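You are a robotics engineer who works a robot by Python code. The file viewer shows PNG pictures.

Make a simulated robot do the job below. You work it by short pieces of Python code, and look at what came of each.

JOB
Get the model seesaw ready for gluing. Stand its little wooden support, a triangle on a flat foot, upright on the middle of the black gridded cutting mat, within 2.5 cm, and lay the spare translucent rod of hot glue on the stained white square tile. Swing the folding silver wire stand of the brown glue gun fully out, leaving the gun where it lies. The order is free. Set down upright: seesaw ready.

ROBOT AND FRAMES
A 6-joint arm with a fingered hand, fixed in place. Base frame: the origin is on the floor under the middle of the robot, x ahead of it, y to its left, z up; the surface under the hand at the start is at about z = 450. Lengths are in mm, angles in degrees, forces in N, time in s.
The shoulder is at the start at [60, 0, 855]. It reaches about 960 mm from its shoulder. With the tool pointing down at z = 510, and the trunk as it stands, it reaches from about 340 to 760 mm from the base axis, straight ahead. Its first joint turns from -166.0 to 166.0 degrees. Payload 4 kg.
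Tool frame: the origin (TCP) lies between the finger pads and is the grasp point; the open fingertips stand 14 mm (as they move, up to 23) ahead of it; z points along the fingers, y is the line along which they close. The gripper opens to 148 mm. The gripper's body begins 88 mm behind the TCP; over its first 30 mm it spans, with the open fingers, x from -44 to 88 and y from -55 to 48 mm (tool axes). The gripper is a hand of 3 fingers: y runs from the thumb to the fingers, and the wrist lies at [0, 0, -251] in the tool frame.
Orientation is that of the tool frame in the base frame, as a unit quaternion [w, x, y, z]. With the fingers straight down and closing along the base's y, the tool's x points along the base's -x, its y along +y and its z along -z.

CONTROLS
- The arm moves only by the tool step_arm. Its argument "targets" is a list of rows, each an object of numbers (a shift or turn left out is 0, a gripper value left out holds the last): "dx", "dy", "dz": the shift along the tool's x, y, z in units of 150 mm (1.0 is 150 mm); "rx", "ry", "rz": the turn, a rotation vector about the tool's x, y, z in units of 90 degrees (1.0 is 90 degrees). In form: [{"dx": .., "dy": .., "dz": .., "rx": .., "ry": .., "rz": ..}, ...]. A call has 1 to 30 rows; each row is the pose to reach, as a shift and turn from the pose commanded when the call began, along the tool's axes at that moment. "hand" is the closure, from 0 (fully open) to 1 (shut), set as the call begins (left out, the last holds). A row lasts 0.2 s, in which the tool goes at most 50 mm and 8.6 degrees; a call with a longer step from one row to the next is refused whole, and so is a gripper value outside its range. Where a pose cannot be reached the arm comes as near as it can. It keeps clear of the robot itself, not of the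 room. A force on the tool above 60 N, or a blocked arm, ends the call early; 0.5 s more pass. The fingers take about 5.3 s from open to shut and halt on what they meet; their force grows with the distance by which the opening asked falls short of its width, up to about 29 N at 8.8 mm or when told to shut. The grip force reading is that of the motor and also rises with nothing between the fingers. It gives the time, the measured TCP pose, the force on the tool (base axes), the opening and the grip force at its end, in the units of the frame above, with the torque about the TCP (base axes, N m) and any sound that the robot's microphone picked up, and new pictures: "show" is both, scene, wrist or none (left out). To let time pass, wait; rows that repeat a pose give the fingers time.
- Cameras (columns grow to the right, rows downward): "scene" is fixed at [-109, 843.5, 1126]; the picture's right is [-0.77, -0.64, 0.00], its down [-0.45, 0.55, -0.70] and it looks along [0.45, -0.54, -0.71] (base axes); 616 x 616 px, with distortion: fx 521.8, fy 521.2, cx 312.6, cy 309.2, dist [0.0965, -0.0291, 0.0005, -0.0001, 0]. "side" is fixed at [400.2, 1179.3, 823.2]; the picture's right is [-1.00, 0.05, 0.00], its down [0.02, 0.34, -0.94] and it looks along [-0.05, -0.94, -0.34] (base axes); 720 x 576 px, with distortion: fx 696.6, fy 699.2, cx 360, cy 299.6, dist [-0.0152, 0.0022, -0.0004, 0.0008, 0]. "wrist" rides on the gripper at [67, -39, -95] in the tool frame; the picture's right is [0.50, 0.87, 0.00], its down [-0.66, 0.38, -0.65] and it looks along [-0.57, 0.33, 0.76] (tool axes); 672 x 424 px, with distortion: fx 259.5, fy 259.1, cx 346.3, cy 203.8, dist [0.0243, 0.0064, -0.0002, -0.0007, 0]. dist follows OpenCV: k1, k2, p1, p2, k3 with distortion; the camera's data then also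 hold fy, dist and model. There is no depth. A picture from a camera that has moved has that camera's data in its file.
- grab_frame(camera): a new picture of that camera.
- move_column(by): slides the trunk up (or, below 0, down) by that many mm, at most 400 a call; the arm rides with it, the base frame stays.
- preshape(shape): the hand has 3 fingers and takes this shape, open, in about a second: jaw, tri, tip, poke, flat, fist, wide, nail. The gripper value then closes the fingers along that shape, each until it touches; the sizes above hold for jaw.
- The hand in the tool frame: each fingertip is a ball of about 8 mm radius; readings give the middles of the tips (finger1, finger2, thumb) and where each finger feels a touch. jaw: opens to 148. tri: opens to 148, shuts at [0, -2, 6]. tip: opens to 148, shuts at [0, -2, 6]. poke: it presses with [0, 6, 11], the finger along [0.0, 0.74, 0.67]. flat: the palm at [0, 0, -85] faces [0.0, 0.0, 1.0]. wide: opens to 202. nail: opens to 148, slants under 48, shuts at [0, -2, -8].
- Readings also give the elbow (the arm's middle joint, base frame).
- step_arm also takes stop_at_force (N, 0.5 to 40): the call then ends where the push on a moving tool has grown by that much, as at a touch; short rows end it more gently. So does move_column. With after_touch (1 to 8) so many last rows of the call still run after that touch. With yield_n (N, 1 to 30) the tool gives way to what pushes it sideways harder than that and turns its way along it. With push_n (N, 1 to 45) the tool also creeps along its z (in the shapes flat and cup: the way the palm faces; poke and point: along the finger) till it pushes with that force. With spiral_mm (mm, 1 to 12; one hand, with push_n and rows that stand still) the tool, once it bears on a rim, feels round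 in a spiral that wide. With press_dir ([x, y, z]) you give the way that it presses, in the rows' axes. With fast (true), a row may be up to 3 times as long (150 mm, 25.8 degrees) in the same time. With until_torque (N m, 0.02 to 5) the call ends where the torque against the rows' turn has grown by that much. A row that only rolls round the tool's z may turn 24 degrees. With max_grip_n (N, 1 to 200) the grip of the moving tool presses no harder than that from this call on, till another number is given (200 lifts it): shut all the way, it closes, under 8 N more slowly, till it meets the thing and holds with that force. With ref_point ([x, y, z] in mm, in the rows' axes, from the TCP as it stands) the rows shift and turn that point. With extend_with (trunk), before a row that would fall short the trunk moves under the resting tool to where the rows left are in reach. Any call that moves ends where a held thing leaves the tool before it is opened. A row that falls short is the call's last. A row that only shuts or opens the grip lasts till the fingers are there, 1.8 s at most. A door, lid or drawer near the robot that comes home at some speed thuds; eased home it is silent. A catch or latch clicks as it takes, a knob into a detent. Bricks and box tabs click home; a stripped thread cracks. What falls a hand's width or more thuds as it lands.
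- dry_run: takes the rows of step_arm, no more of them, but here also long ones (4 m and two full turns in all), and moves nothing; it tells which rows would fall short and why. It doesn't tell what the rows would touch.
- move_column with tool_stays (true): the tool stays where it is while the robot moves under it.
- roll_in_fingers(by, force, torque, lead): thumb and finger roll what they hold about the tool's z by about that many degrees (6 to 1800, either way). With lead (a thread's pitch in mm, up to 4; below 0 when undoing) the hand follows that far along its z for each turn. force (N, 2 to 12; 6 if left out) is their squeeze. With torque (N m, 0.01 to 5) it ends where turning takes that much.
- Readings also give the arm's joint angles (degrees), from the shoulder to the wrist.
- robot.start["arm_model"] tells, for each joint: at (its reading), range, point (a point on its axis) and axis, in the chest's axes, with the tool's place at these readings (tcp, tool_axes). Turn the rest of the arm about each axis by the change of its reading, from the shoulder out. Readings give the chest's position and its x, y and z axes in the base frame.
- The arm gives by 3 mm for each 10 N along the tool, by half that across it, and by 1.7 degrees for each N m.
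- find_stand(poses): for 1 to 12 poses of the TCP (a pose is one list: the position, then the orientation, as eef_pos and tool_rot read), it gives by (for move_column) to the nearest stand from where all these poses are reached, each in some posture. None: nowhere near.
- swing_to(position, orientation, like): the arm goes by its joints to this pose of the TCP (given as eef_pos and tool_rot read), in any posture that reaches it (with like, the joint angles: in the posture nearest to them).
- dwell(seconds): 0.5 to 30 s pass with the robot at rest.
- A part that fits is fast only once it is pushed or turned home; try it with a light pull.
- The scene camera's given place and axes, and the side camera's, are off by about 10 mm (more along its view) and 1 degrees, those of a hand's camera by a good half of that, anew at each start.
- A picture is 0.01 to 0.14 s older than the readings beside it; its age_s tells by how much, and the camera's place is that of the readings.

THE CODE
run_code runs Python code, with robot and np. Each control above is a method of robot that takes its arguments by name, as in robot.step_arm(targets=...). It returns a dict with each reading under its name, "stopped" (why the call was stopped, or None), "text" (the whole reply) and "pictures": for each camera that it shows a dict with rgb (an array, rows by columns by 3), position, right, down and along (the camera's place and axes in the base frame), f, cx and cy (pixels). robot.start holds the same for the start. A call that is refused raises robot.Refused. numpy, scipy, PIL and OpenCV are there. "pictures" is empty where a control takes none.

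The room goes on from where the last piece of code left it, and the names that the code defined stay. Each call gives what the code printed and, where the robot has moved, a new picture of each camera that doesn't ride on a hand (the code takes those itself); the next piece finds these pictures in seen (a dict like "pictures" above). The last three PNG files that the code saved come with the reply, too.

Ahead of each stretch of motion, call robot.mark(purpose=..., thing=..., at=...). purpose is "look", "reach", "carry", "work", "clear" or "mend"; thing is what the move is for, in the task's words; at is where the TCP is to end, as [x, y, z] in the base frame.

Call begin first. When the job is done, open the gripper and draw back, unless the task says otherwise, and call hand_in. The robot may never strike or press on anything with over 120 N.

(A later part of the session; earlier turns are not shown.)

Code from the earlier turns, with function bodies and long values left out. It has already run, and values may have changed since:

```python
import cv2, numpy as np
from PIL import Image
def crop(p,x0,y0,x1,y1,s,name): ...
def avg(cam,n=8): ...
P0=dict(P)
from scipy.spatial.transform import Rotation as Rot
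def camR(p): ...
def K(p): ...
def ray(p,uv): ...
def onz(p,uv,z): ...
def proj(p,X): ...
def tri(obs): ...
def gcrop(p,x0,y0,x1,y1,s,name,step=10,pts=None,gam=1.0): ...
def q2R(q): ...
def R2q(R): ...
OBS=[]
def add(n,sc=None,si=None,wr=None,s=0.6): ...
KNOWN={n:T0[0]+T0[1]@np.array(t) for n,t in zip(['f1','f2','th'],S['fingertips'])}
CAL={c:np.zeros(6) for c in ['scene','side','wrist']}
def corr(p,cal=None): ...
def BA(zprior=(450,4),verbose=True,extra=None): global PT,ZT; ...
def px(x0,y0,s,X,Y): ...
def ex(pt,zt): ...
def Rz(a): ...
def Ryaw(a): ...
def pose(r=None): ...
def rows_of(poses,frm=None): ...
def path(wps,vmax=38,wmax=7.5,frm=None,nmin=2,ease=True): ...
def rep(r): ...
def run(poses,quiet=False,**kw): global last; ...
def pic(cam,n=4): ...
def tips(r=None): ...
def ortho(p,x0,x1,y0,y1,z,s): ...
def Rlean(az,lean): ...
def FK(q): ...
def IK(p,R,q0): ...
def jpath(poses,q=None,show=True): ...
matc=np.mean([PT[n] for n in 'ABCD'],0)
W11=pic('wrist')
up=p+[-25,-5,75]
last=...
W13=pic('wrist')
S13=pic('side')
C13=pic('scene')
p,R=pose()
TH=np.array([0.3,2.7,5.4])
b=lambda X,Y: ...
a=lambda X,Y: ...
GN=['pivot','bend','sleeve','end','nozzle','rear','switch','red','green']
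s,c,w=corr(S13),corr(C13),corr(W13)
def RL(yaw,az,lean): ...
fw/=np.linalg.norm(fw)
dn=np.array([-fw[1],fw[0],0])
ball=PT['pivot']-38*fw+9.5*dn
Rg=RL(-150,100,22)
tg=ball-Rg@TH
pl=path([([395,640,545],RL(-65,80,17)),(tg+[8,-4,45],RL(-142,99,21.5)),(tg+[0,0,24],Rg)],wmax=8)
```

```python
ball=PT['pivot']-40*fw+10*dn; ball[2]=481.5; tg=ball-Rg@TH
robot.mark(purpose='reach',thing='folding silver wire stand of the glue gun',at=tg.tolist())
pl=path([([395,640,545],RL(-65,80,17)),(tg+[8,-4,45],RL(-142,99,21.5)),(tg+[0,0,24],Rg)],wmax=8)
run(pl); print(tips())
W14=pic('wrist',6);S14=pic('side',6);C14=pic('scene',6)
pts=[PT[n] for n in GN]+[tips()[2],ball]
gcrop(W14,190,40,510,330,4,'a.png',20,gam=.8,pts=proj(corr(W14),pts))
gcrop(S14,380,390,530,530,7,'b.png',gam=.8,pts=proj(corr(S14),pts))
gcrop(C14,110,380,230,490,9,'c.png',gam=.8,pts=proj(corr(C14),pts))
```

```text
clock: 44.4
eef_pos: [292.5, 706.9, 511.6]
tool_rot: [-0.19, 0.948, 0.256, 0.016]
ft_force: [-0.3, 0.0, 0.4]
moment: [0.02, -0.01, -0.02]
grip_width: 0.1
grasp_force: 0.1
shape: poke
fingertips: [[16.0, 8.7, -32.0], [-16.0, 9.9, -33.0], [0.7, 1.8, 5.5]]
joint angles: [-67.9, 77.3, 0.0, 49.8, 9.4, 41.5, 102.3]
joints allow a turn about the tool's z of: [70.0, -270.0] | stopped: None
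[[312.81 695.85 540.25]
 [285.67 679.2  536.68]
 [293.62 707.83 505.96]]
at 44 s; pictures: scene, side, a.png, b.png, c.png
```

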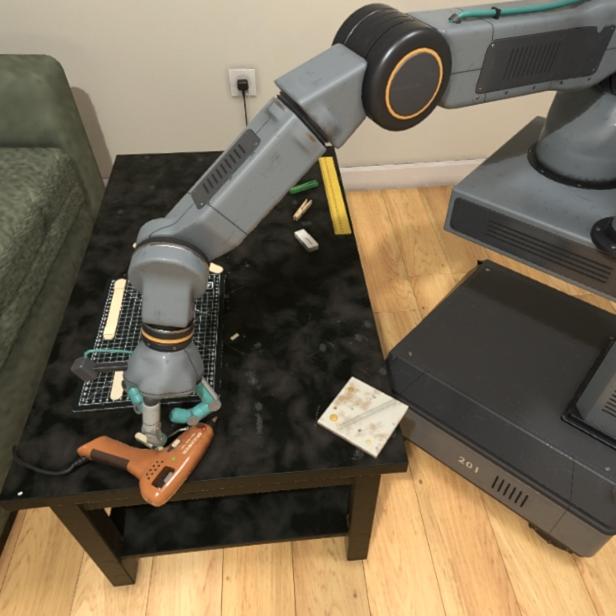

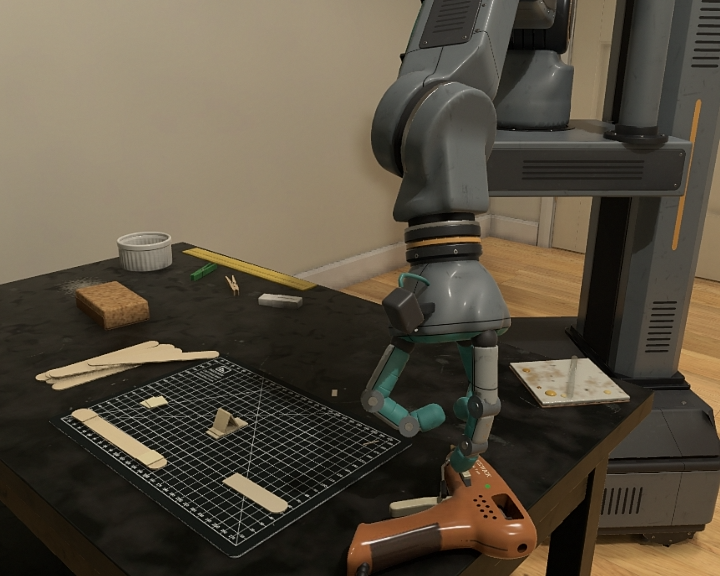

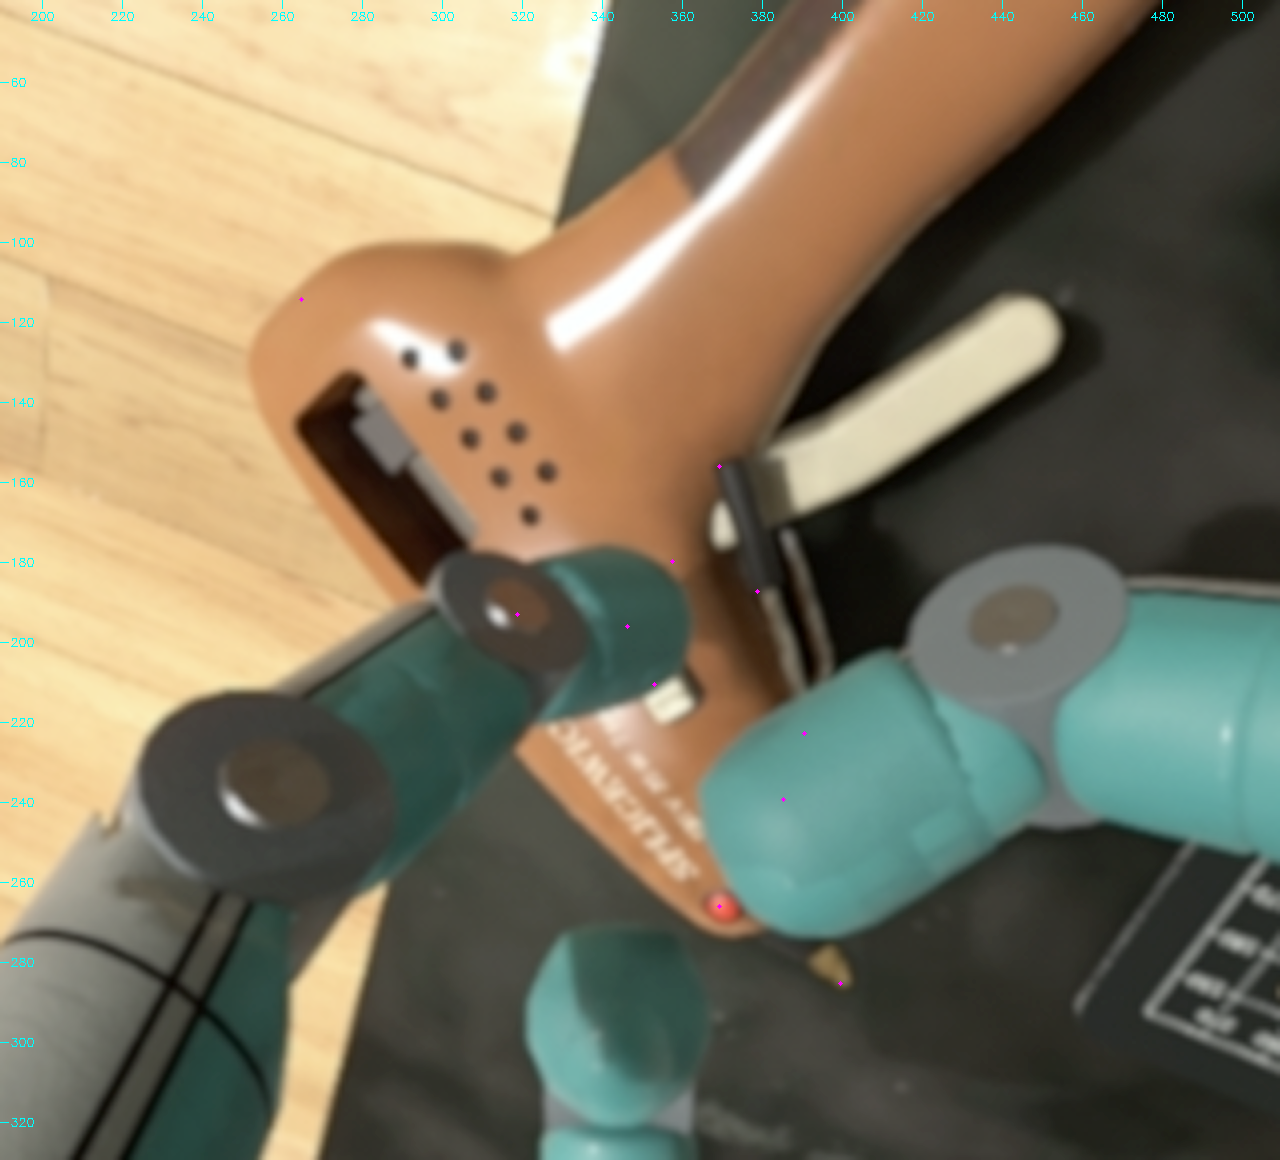

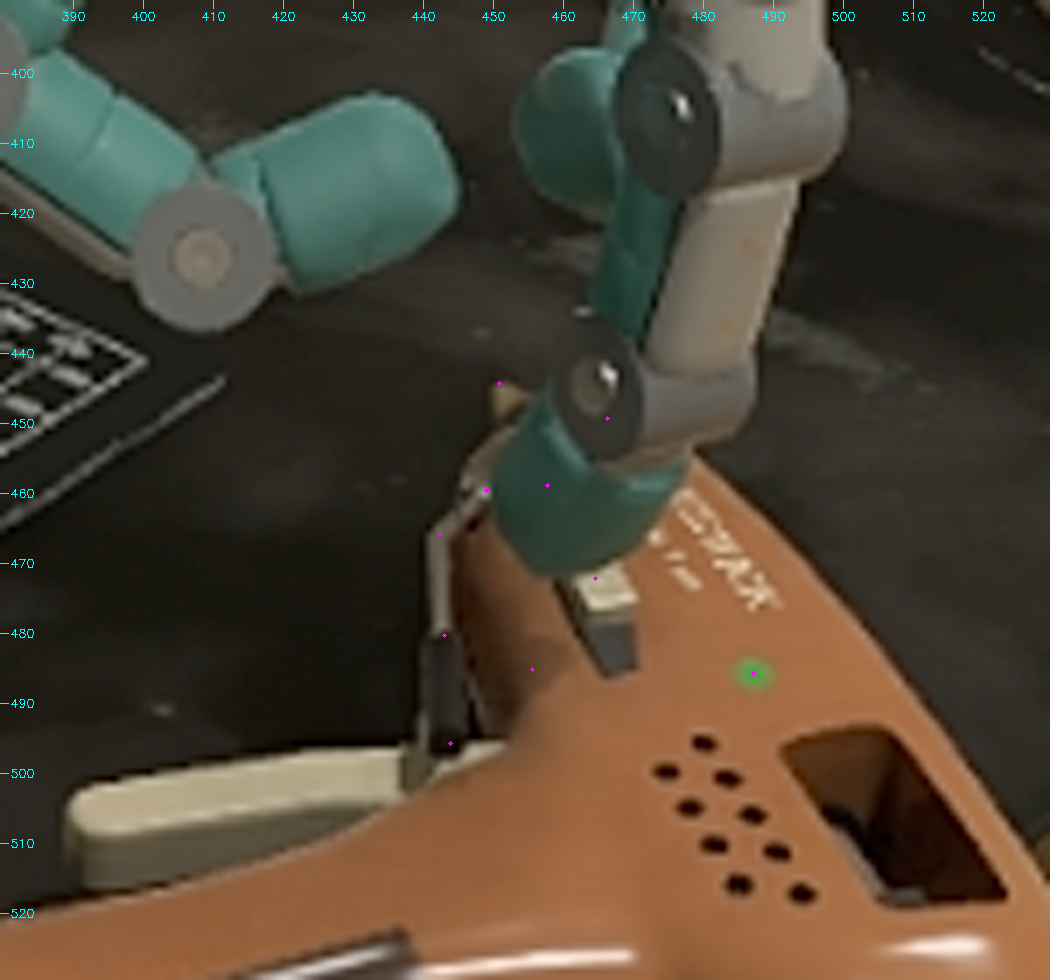

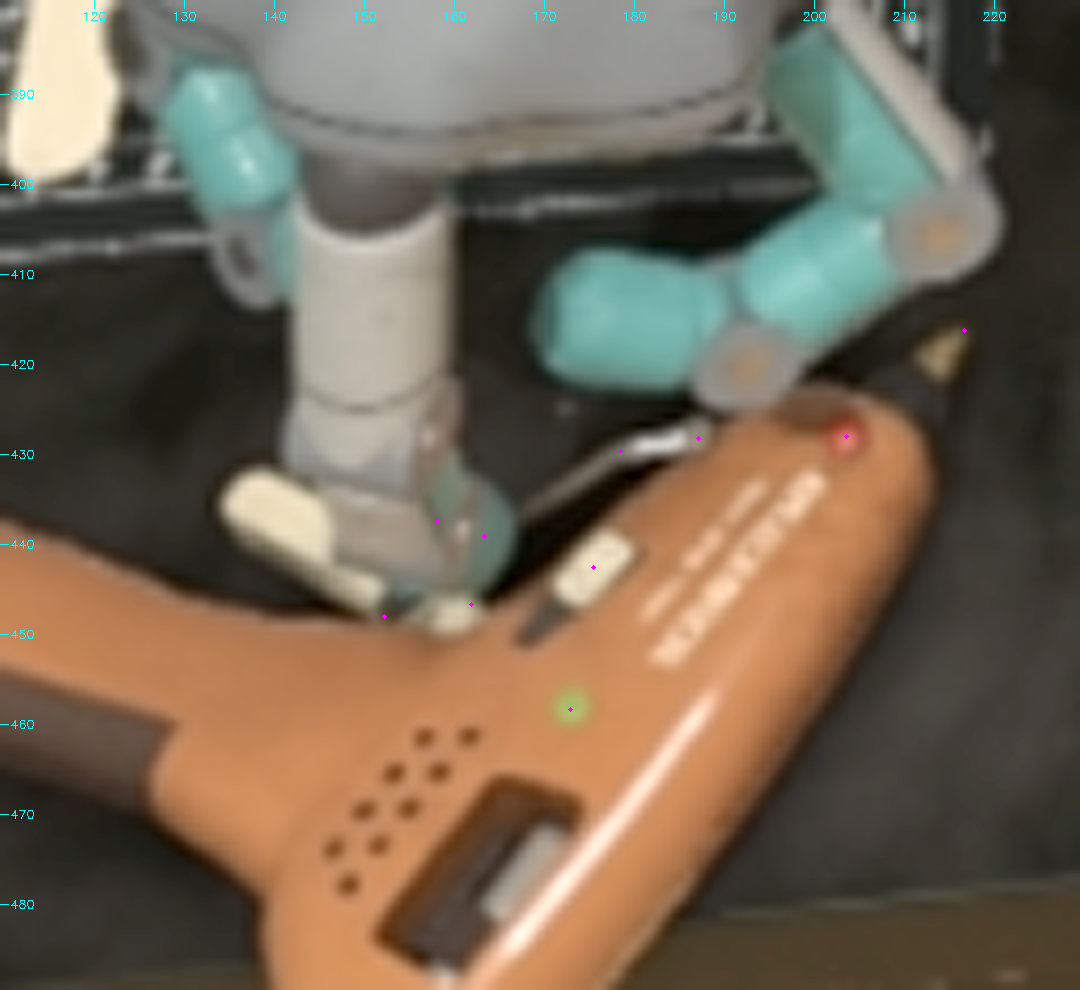

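```python
w,s,c=corr(W14),corr(S14),corr(C14); c0=corr(P0['scene'])
A_=lambda X,Y:px(190,40,4,X,Y); B_=lambda X,Y:px(380,390,7,X,Y); C_=lambda X,Y:px(110,380,9,X,Y); D_=lambda X,Y:px(125,410,15,X,Y)
def show(n,r): X=r[0]; print(n,X,'f,d',round((X-PT['pivot'])@fw,1),round((X-PT['pivot'])@dn,1),r[1])
show('vent a',tri([(w,A_(531,515)),(s,B_(704,743)),(c,C_(469,736))]))
show('vent b',tri([(w,A_(547,472)),(s,B_(666,771)),(c,C_(424,738))]))
show('vent c',tri([(w,A_(457,351)),(s,B_(739,884)),(c,C_(333,850))]))
show('end',tri([(w,A_(731,460)),(s,B_(451,741))]))
show('sleeve',tri([(w,A_(770,589)),(s,B_(442,638))]))
show('end3',tri([(w,A_(731,460)),(s,B_(451,741)),(c0,D_(415,570))]))
show('sleeve3',tri([(w,A_(770,589)),(s,B_(442,636)),(c0,D_(585,455))]))
show('trig end',tri([(w,A_(1052,312)),(s,B_(70,812)),(c,C_(226,482))]))
show('trig shadow',tri([(w,A_(793,520)),(s,B_(400,752))]))
show('slot end',tri([(s,B_(622,673)),(c,C_(522,642))]))
show('switch rear',tri([(s,B_(611,600)),(c,C_(568,596))]))
gcrop(W14,330,130,420,230,11,'a.png',10,gam=.6)
gcrop(S14,425,450,485,515,16,'b.png',10,gam=.6)
```

```text
vent a [277.56 721.29 480.63] f,d -56.5 -3.5 [0.5, 0.5, 0.0]
vent b [282.65 725.6  480.32] f,d -59.8 2.3 [0.4, 0.4, 0.1]
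vent c [278.91 744.88 479.93] f,d -79.4 2.3 [0.6, 0.5, 0.2]
end [305.53 716.51 478.45] f,d -46.5 23.0 [0.9, 0.9]
sleeve [303.29 698.23 479.28] f,d -29.0 17.4 [0.7, 0.7]
end3 [305.41 716.2  478.14] f,d -46.2 22.9 [1.0, 0.9, 0.2]
sleeve3 [303.   698.41 478.99] f,d -29.2 17.1 [1.0, 0.8, 0.9]
trig end [347.91 715.62 470.13] f,d -37.6 64.5 [0.8, 0.7, 0.0]
trig shadow [308.1  703.34 467.62] f,d -33.1 23.1 [0.3, 0.3]
slot end [283.6  706.76 480.28] f,d -41.1 -0.3 [0.3, 0.3]
switch rear [282.89 697.97 483.53] f,d -32.6 -2.7 [0.3, 0.3]
at 44 s; pictures: a.png, b.png
```

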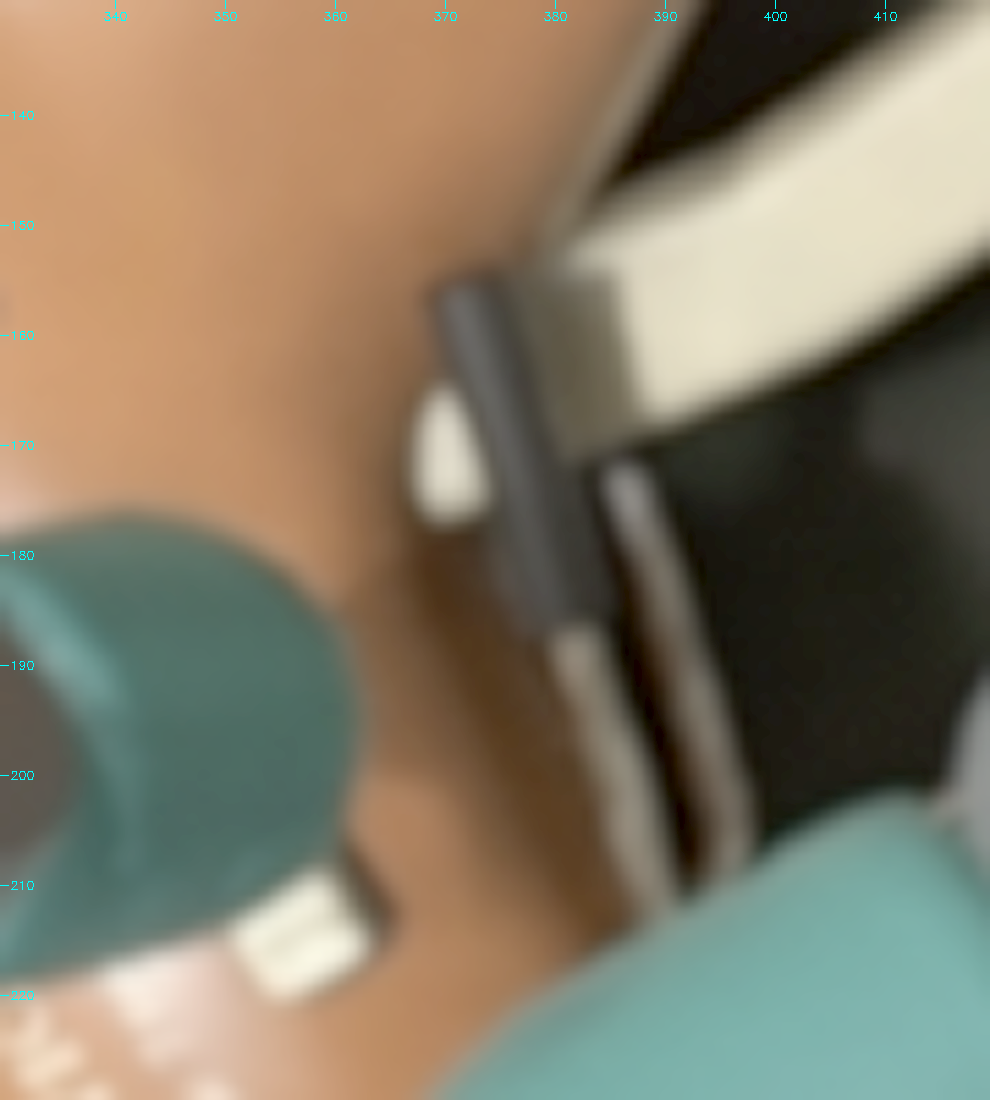

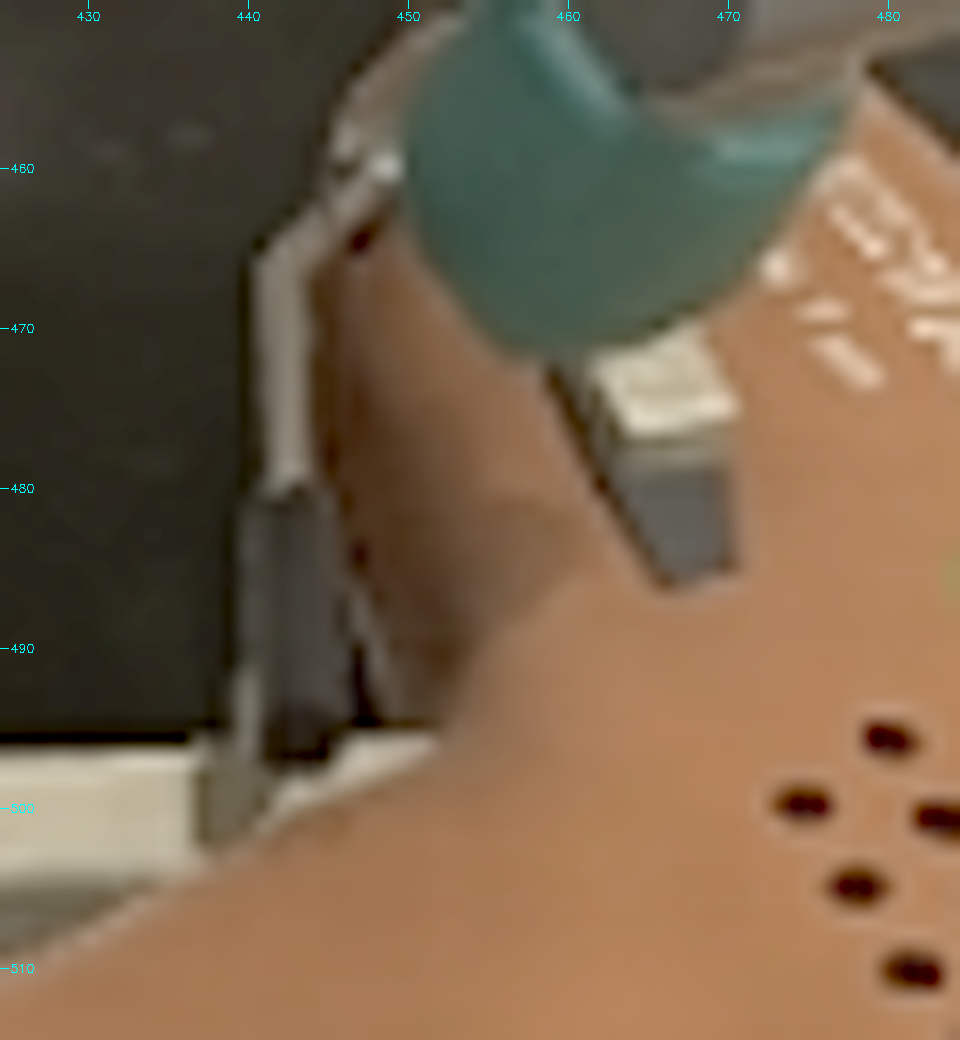

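```python
TH=np.array([0.5,2.2,5.5]); PV=PT['pivot'].copy()
def gp(f,d,z): b=PV+f*fw+d*dn; b[2]=z; return b-Rg@TH
def fd(X): return np.round([(X-PV)@fw,(X-PV)@dn,X[2]],1)
t=gp(-41.5,13.2,487.5)
robot.mark(purpose='reach',thing='folding silver wire stand of the glue gun',at=t.tolist())
run(path([(t+[0,0,6],Rg),(t,Rg)],vmax=4),stop_at_force=2.5); print(fd(tips()[2]))
def look():
    global W,S_,C
    W=pic('wrist',6);S_=pic('side',6);C=pic('scene',6)
    pts=[PT[n] for n in GN]+[tips()[2]]
    gcrop(W,250,100,450,300,5,'a.png',20,gam=.65,pts=proj(corr(W),pts))
    gcrop(S_,380,420,510,530,8,'b.png',gam=.65,pts=proj(corr(S_),pts))
    gcrop(C,110,380,230,490,8,'c.png',gam=.7,pts=proj(corr(C),pts))
look()
```

```text
clock: 47.1
eef_pos: [296.1, 709.8, 494.1]
tool_rot: [-0.191, 0.948, 0.252, 0.02]
ft_force: [0.1, 0.1, 0.4]
moment: [0.05, -0.04, -0.02]
grip_width: 0.1
grasp_force: 0.1
shape: poke
fingertips: [[16.0, 8.7, -32.0], [-16.0, 9.9, -33.0], [-0.3, 0.7, 6.5]]
touch: [-, -, [-5.3, 1.6, 15.4]]
joint angles: [-67.8, 79.9, 0.0, 47.2, 9.2, 41.0, 102.9]
joints allow a turn about the tool's z of: [70.0, -270.0]
stopped in row 7: the force on the tool changed by as much as was asked; the commanded pose now lies on the row's line, as far along as the tool got | stopped: stopped in row 7: the force on the tool changed by as much as was asked; the commanded pose now lies on the row's line, as far along as the tool got
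[-43.4  12.5 487.8]
at 47 s; pictures: scene, side, a.png, b.png, c.png
```

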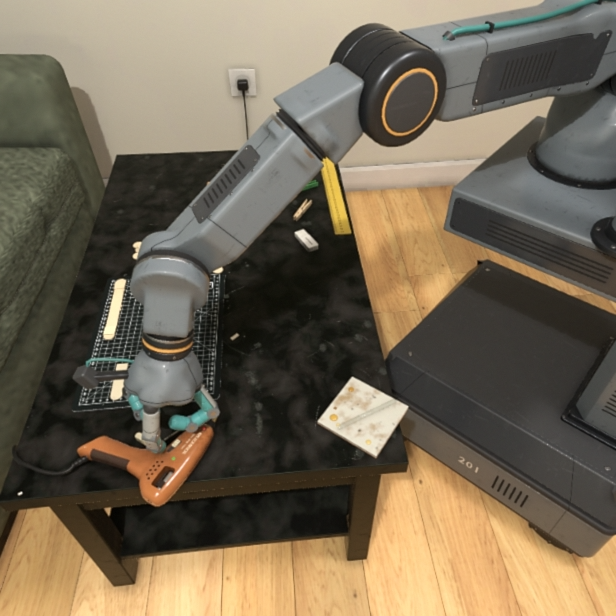

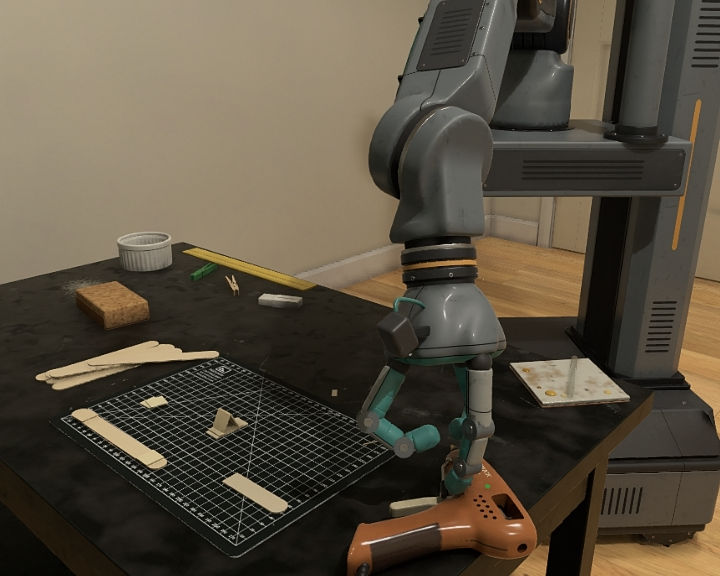

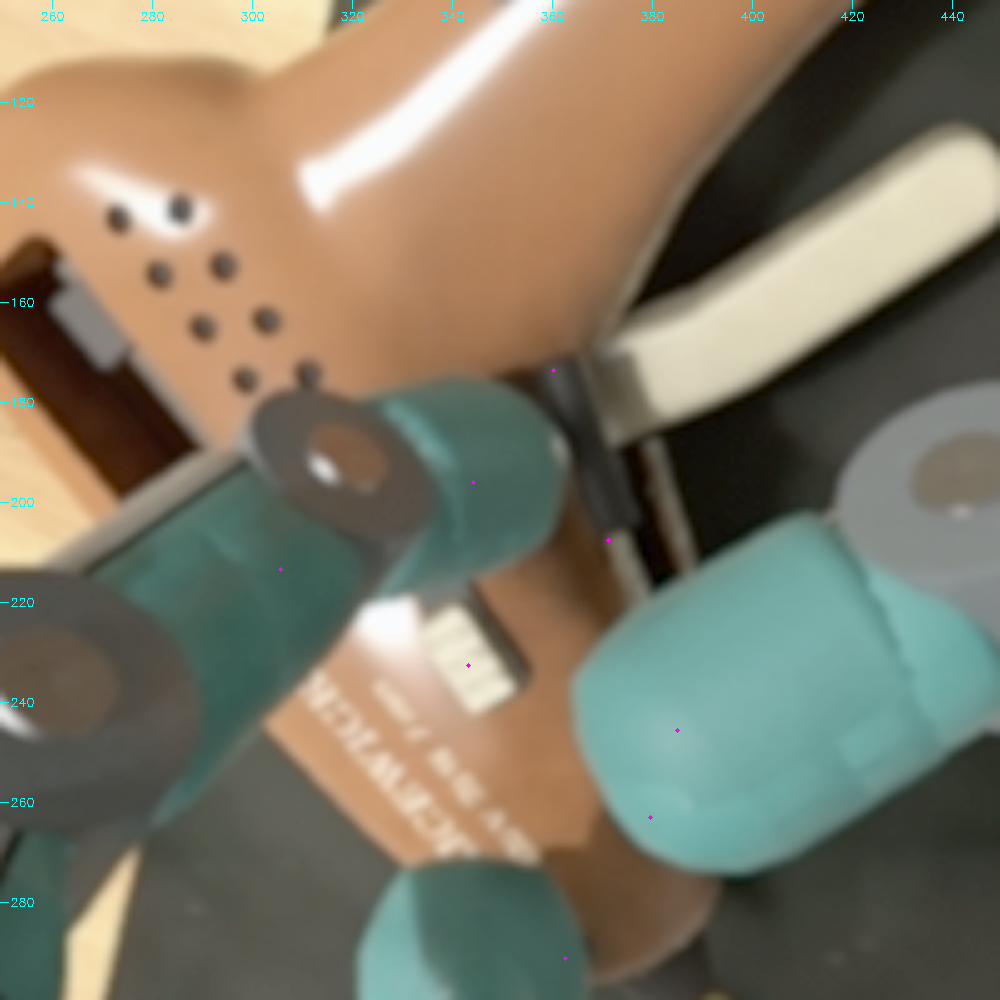

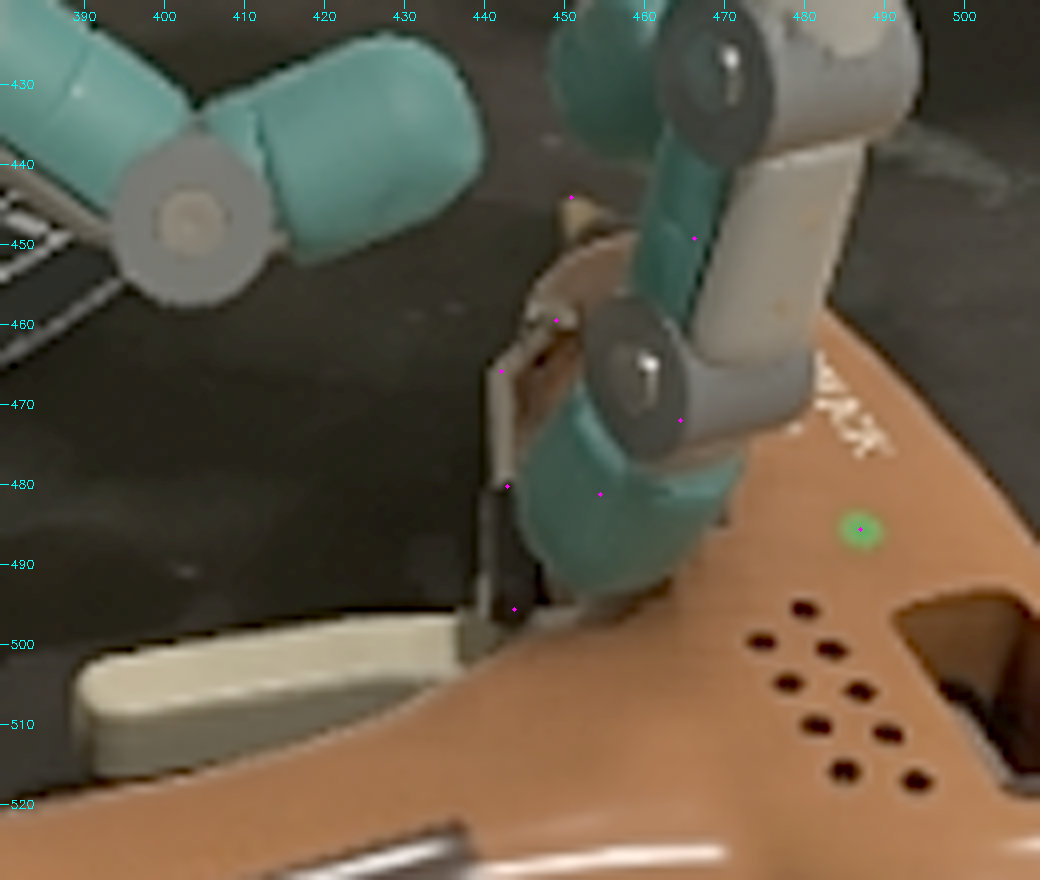

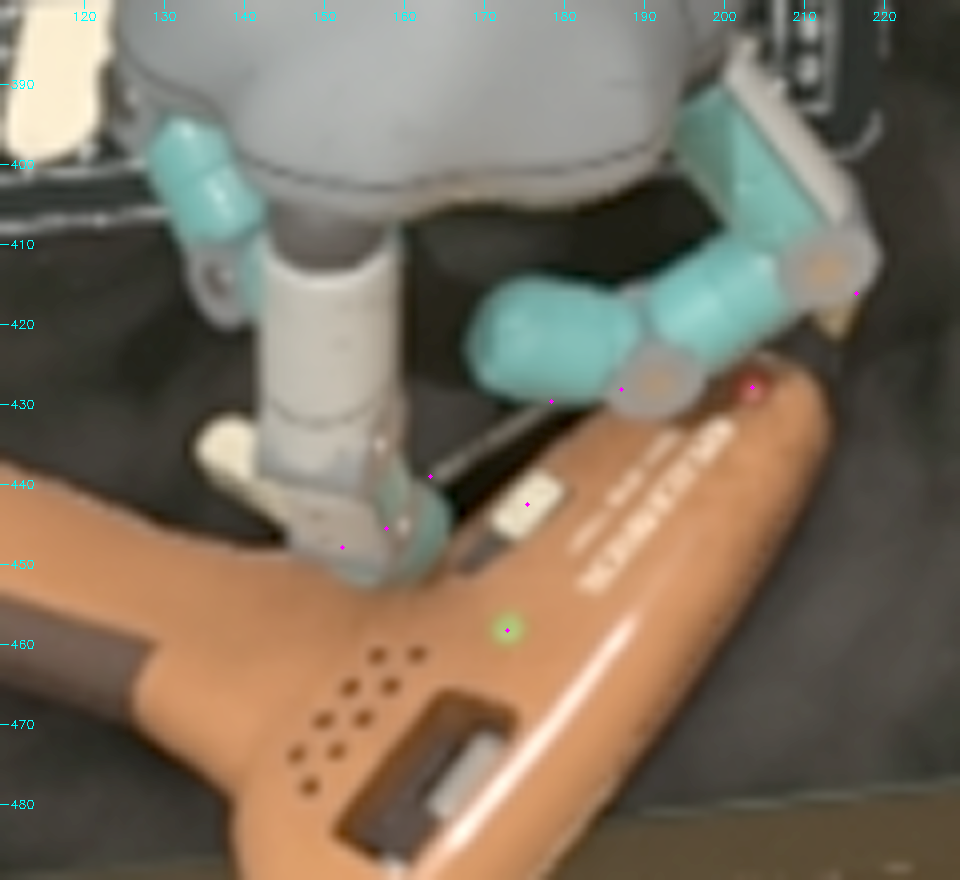

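```python
def arc(a,z,r=42): return gp(-r*np.cos(np.radians(a)),r*np.sin(np.radians(a)),z)
robot.mark(purpose='work',thing='folding silver wire stand of the glue gun',at=arc(105,481.5).tolist())
print(fd(pose()[0]+Rg@TH))
run([(arc(a,z,r),Rg) for a,z,r in [(20,487.3,43.5),(22.5,486.1,43),(25.5,484.9,42.5),(28.5,483.8,42),(32,483,42),(36,482.4,42),(40,482,42)]],stop_at_force=7); print(fd(tips()[2]))
look()
```

```text
[-42.   13.7 488.3]
clock: 49.2
eef_pos: [310.3, 702.7, 486.6]
tool_rot: [-0.188, 0.948, 0.255, 0.015]
ft_force: [0.0, -0.4, 0.1]
moment: [0.0, -0.01, -0.01]
grip_width: 0.1
grasp_force: 0.0
shape: poke
fingertips: [[16.0, 8.7, -32.0], [-16.0, 9.9, -33.0], [0.7, 1.6, 5.8]]
touch: [-, -, [3.8, 6.9, 5.5]]
joint angles: [-66.3, 81.2, 0.0, 45.4, 9.4, 42.8, 100.2]
joints allow a turn about the tool's z of: [70.0, -270.0] | stopped: None
[-33.   26.3 480.7]
at 49 s; pictures: scene, side, a.png, b.png, c.png
```

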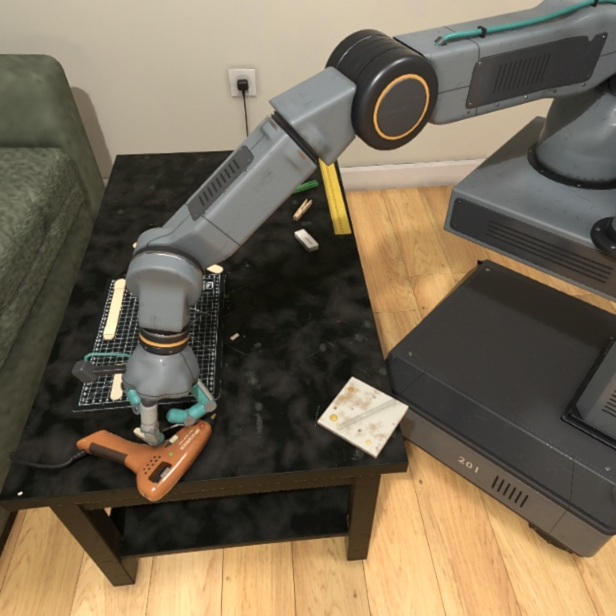

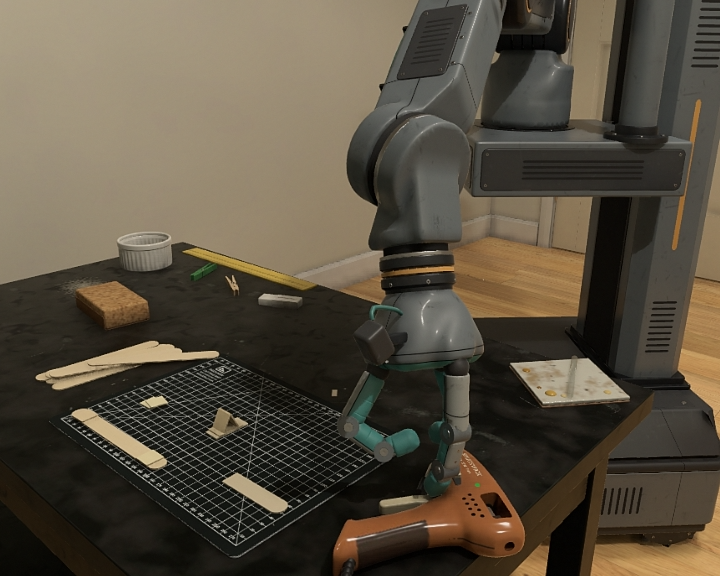

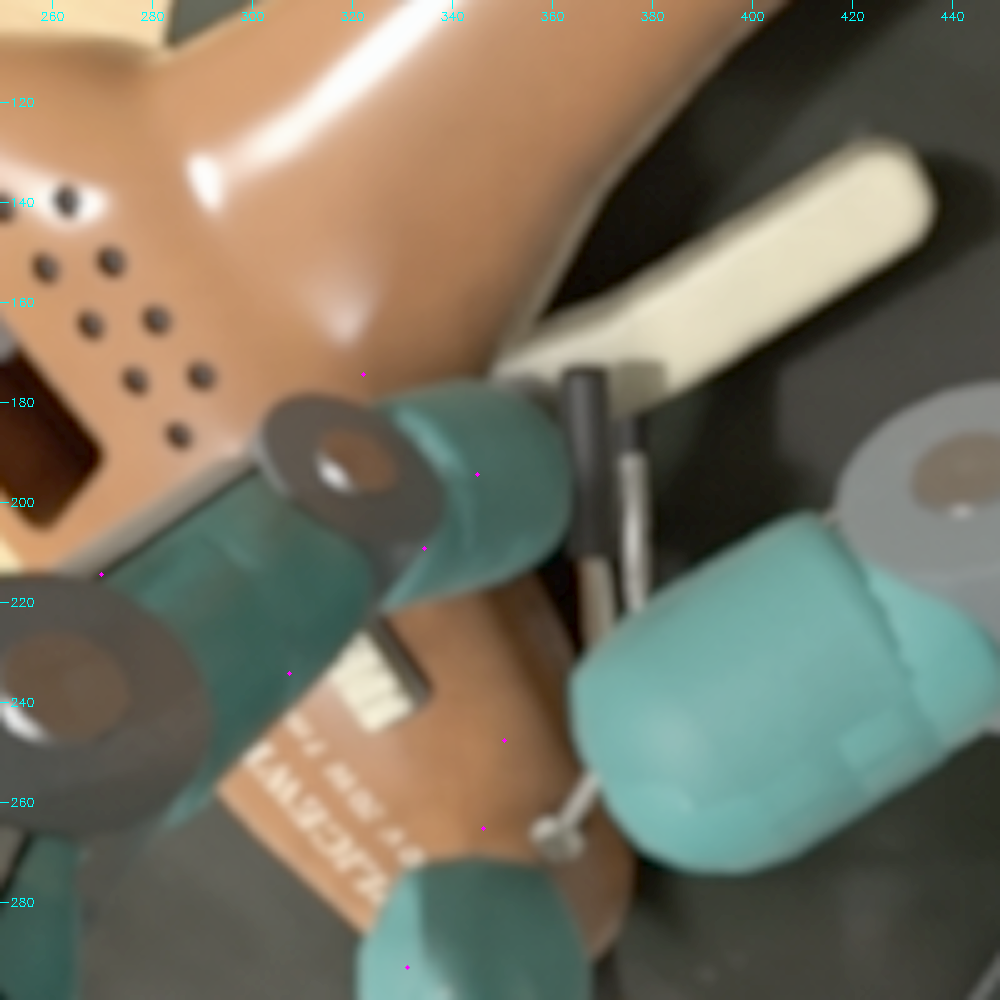

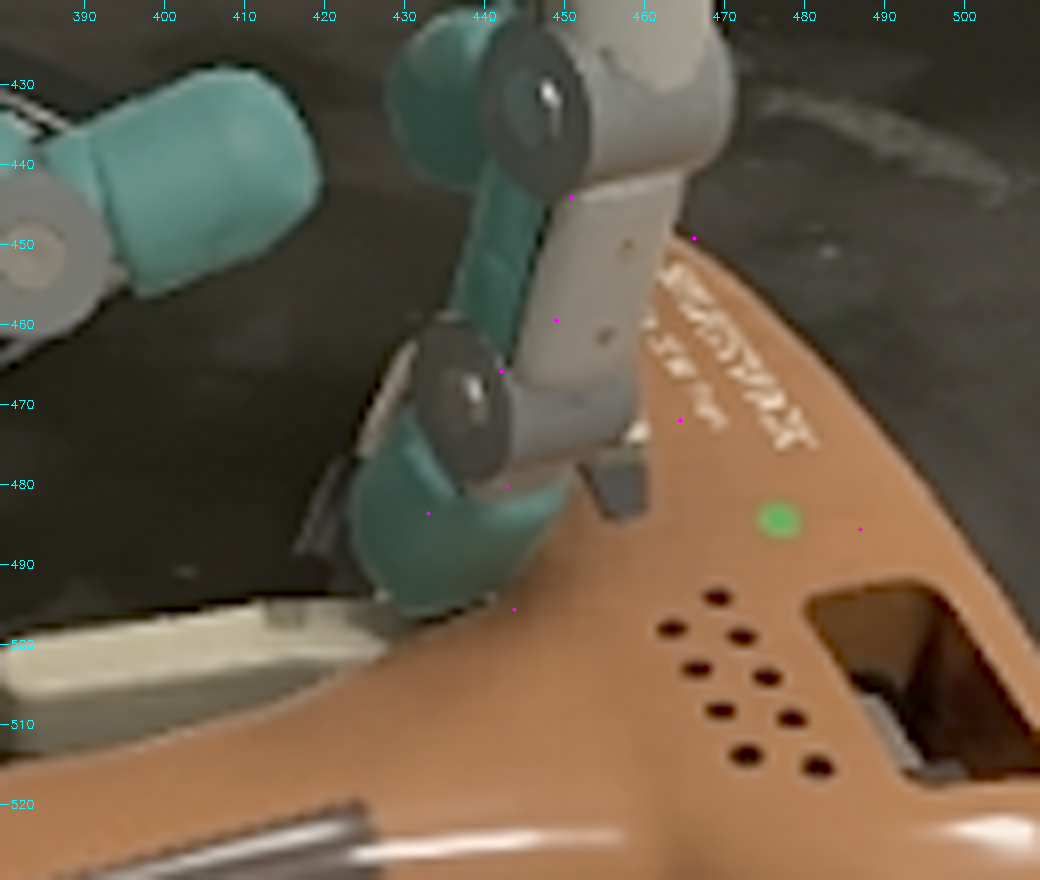

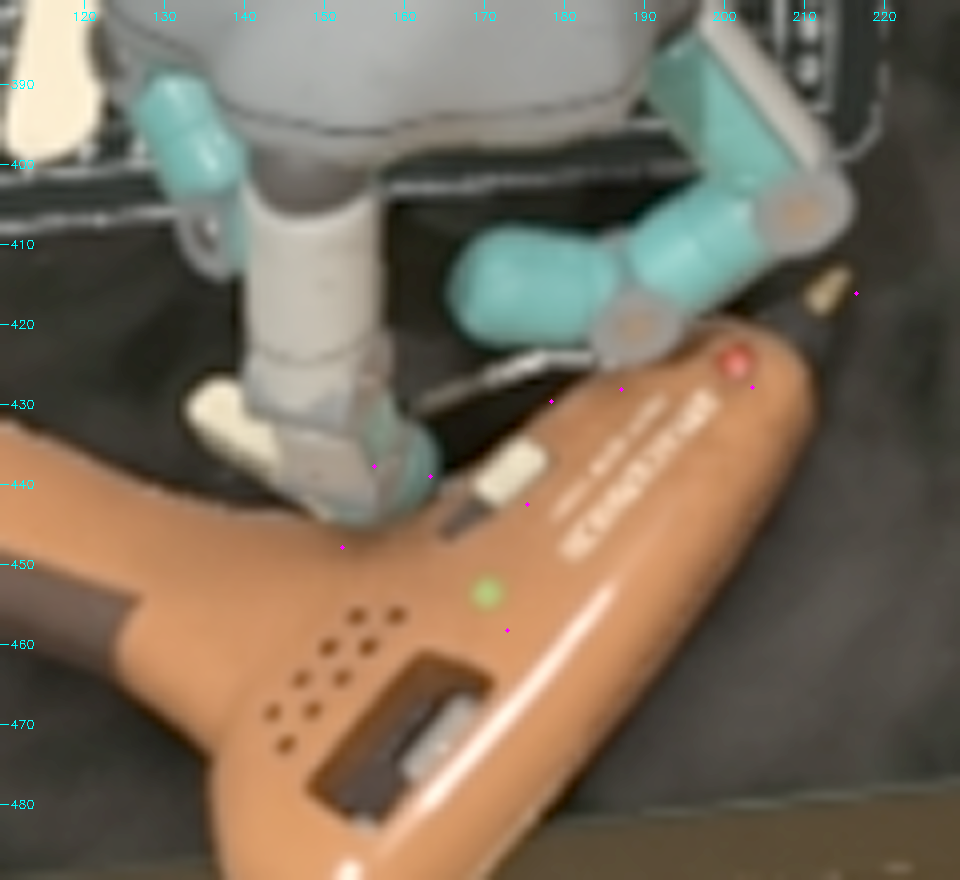

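```python
W15,S15,C15=W,S_,C
w,s,c=corr(W),corr(S_),corr(C)
A_=lambda X,Y:px(250,100,5,X,Y); B_=lambda X,Y:px(380,420,8,X,Y); C_=lambda X,Y:px(110,380,8,X,Y)
def blob(p,uv,kind,rad=12):
    u,v=map(int,uv); im=p['rgb'][v-rad:v+rad+1,u-rad:u+rad+1].astype(float)
    m=(im[...,1]-im[...,0]) if kind=='green' else (im[...,0]-2*im[...,1]+im[...,2])
    if kind=='green': m=m+(im[...,1]-im[...,2])*.8
    m=np.clip(m-(m.max()*.6+np.median(m)*.4),0,None); Y,X=np.mgrid[-rad:rad+1,-rad:rad+1]
    return np.array([u+(m*X).sum()/m.sum(),v+(m*Y).sum()/m.sum()])
def gunpose(C):
    c=corr(C); out=[]
    for n in ('red','green'):
        out.append(onz(c,blob(C,proj(c,PT[n])[0],n),PT[n][2]))
    return out
G0=gunpose(P0['scene'])
def gunT(C):
    g=gunpose(C); a=lambda g:np.degrees(np.arctan2(*(g[0]-g[1])[[1,0]])); da=a(g)-a(G0)
    m0=(G0[0]+G0[1])/2; m=(g[0]+g[1])/2
    print('gun shift',m-m0,'turn',round(da,1),'len',round(np.linalg.norm(g[0]-g[1]),1),round(np.linalg.norm(G0[0]-G0[1]),1))
    pv=m+Rz(da)@(PV-m0); return pv,Rz(da)@fw,Rz(da)@dn
pv,fw1,dn1=gunT(C); print(pv, onz(w,A_(556,836),478))
def fd1(X): return np.round([(X-pv)@fw1,(X-pv)@dn1,X[2]],1)
e=tri([(w,A_(585,367)),(s,B_(311,552))]); print(e,fd1(e[0]),np.degrees(np.arctan2(fd1(e[0])[1],-fd1(e[0])[0])))
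e=tri([(w,A_(596,558)),(s,B_(357,457)),(c,C_(412,412))]); print(e,fd1(e[0]))
print('lower sleeve start', [ (z,fd1(onz(w,A_(632,453),z))) for z in (450,452,454)])
print('ball',fd1(tips()[2]))
p,R=pose(); print(last['touch'], fd1(p+R@np.array([3.8,6.9,5.5])))
gcrop(W,0,0,672,424,2,'a.png',50,gam=.7)
```

```text
gun shift [ 6.9 -1.9  0. ] turn -2.0 len 56.9 57.4
[298.1  663.88 478.13] [298.86 663.1  478.  ]
(array([324.32, 709.05, 480.16]), [0.5, 0.5]) [-40.6  32.9 480.2] 39.01940047523655
(array([316.8 , 691.77, 478.68]), [0.6, 0.5, 0.8]) [-24.7  22.8 478.7]
lower sleeve start [(450, array([-24.5,  22.7, 450. ])), (452, array([-24.9,  23.4, 452. ])), (454, array([-25.4,  24. , 454. ]))]
ball [-37.5  19.2 480.7]
[None, None, [3.8, 6.9, 5.5]] [-33.8  24.  479.6]
at 49 s; pictures: a.png
```

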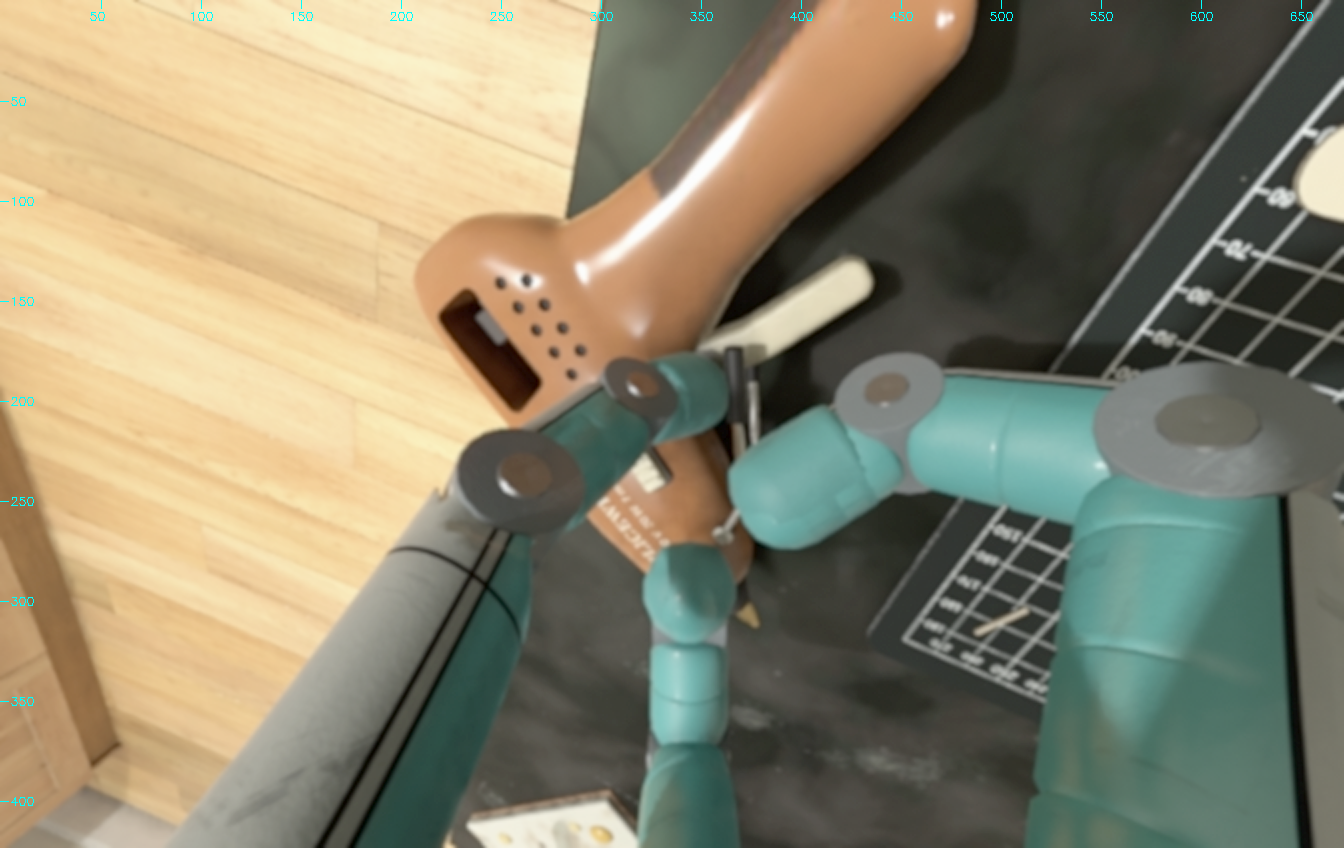

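```python
p,R=pose(); b=p+R@TH
def about(b,pv,a): return pv*[1,1,0]+Rz(-a)@(b-pv*[1,1,0])
run([(about(b,pv,a)-R@TH,R) for a in (1.2,2.4,3.6,4.8,6)]); 
look(); pv,fw1,dn1=gunT(C); print(fd1(tips()[2]))
```

```text
clock: 51.1
eef_pos: [314.3, 700.4, 488.3]
tool_rot: [-0.188, 0.948, 0.255, 0.015]
ft_force: [-0.8, 0.2, 0.0]
moment: [-0.01, -0.01, 0.04]
grip_width: 0.1
grasp_force: 0.0
shape: poke
fingertips: [[16.0, 8.7, -32.0], [-16.0, 9.9, -33.0], [0.3, 0.1, 6.3]]
joint angles: [-65.9, 81.1, 0.0, 45.6, 9.6, 42.9, 99.7]
joints allow a turn about the tool's z of: [70.0, -270.0] | stopped: None
gun shift [ 6.78 -1.58  0.  ] turn -1.6 len 57.2 57.4
[-35.3  22.1 482.5]
at 51 s; pictures: scene, side, a.png, b.png, c.png
```

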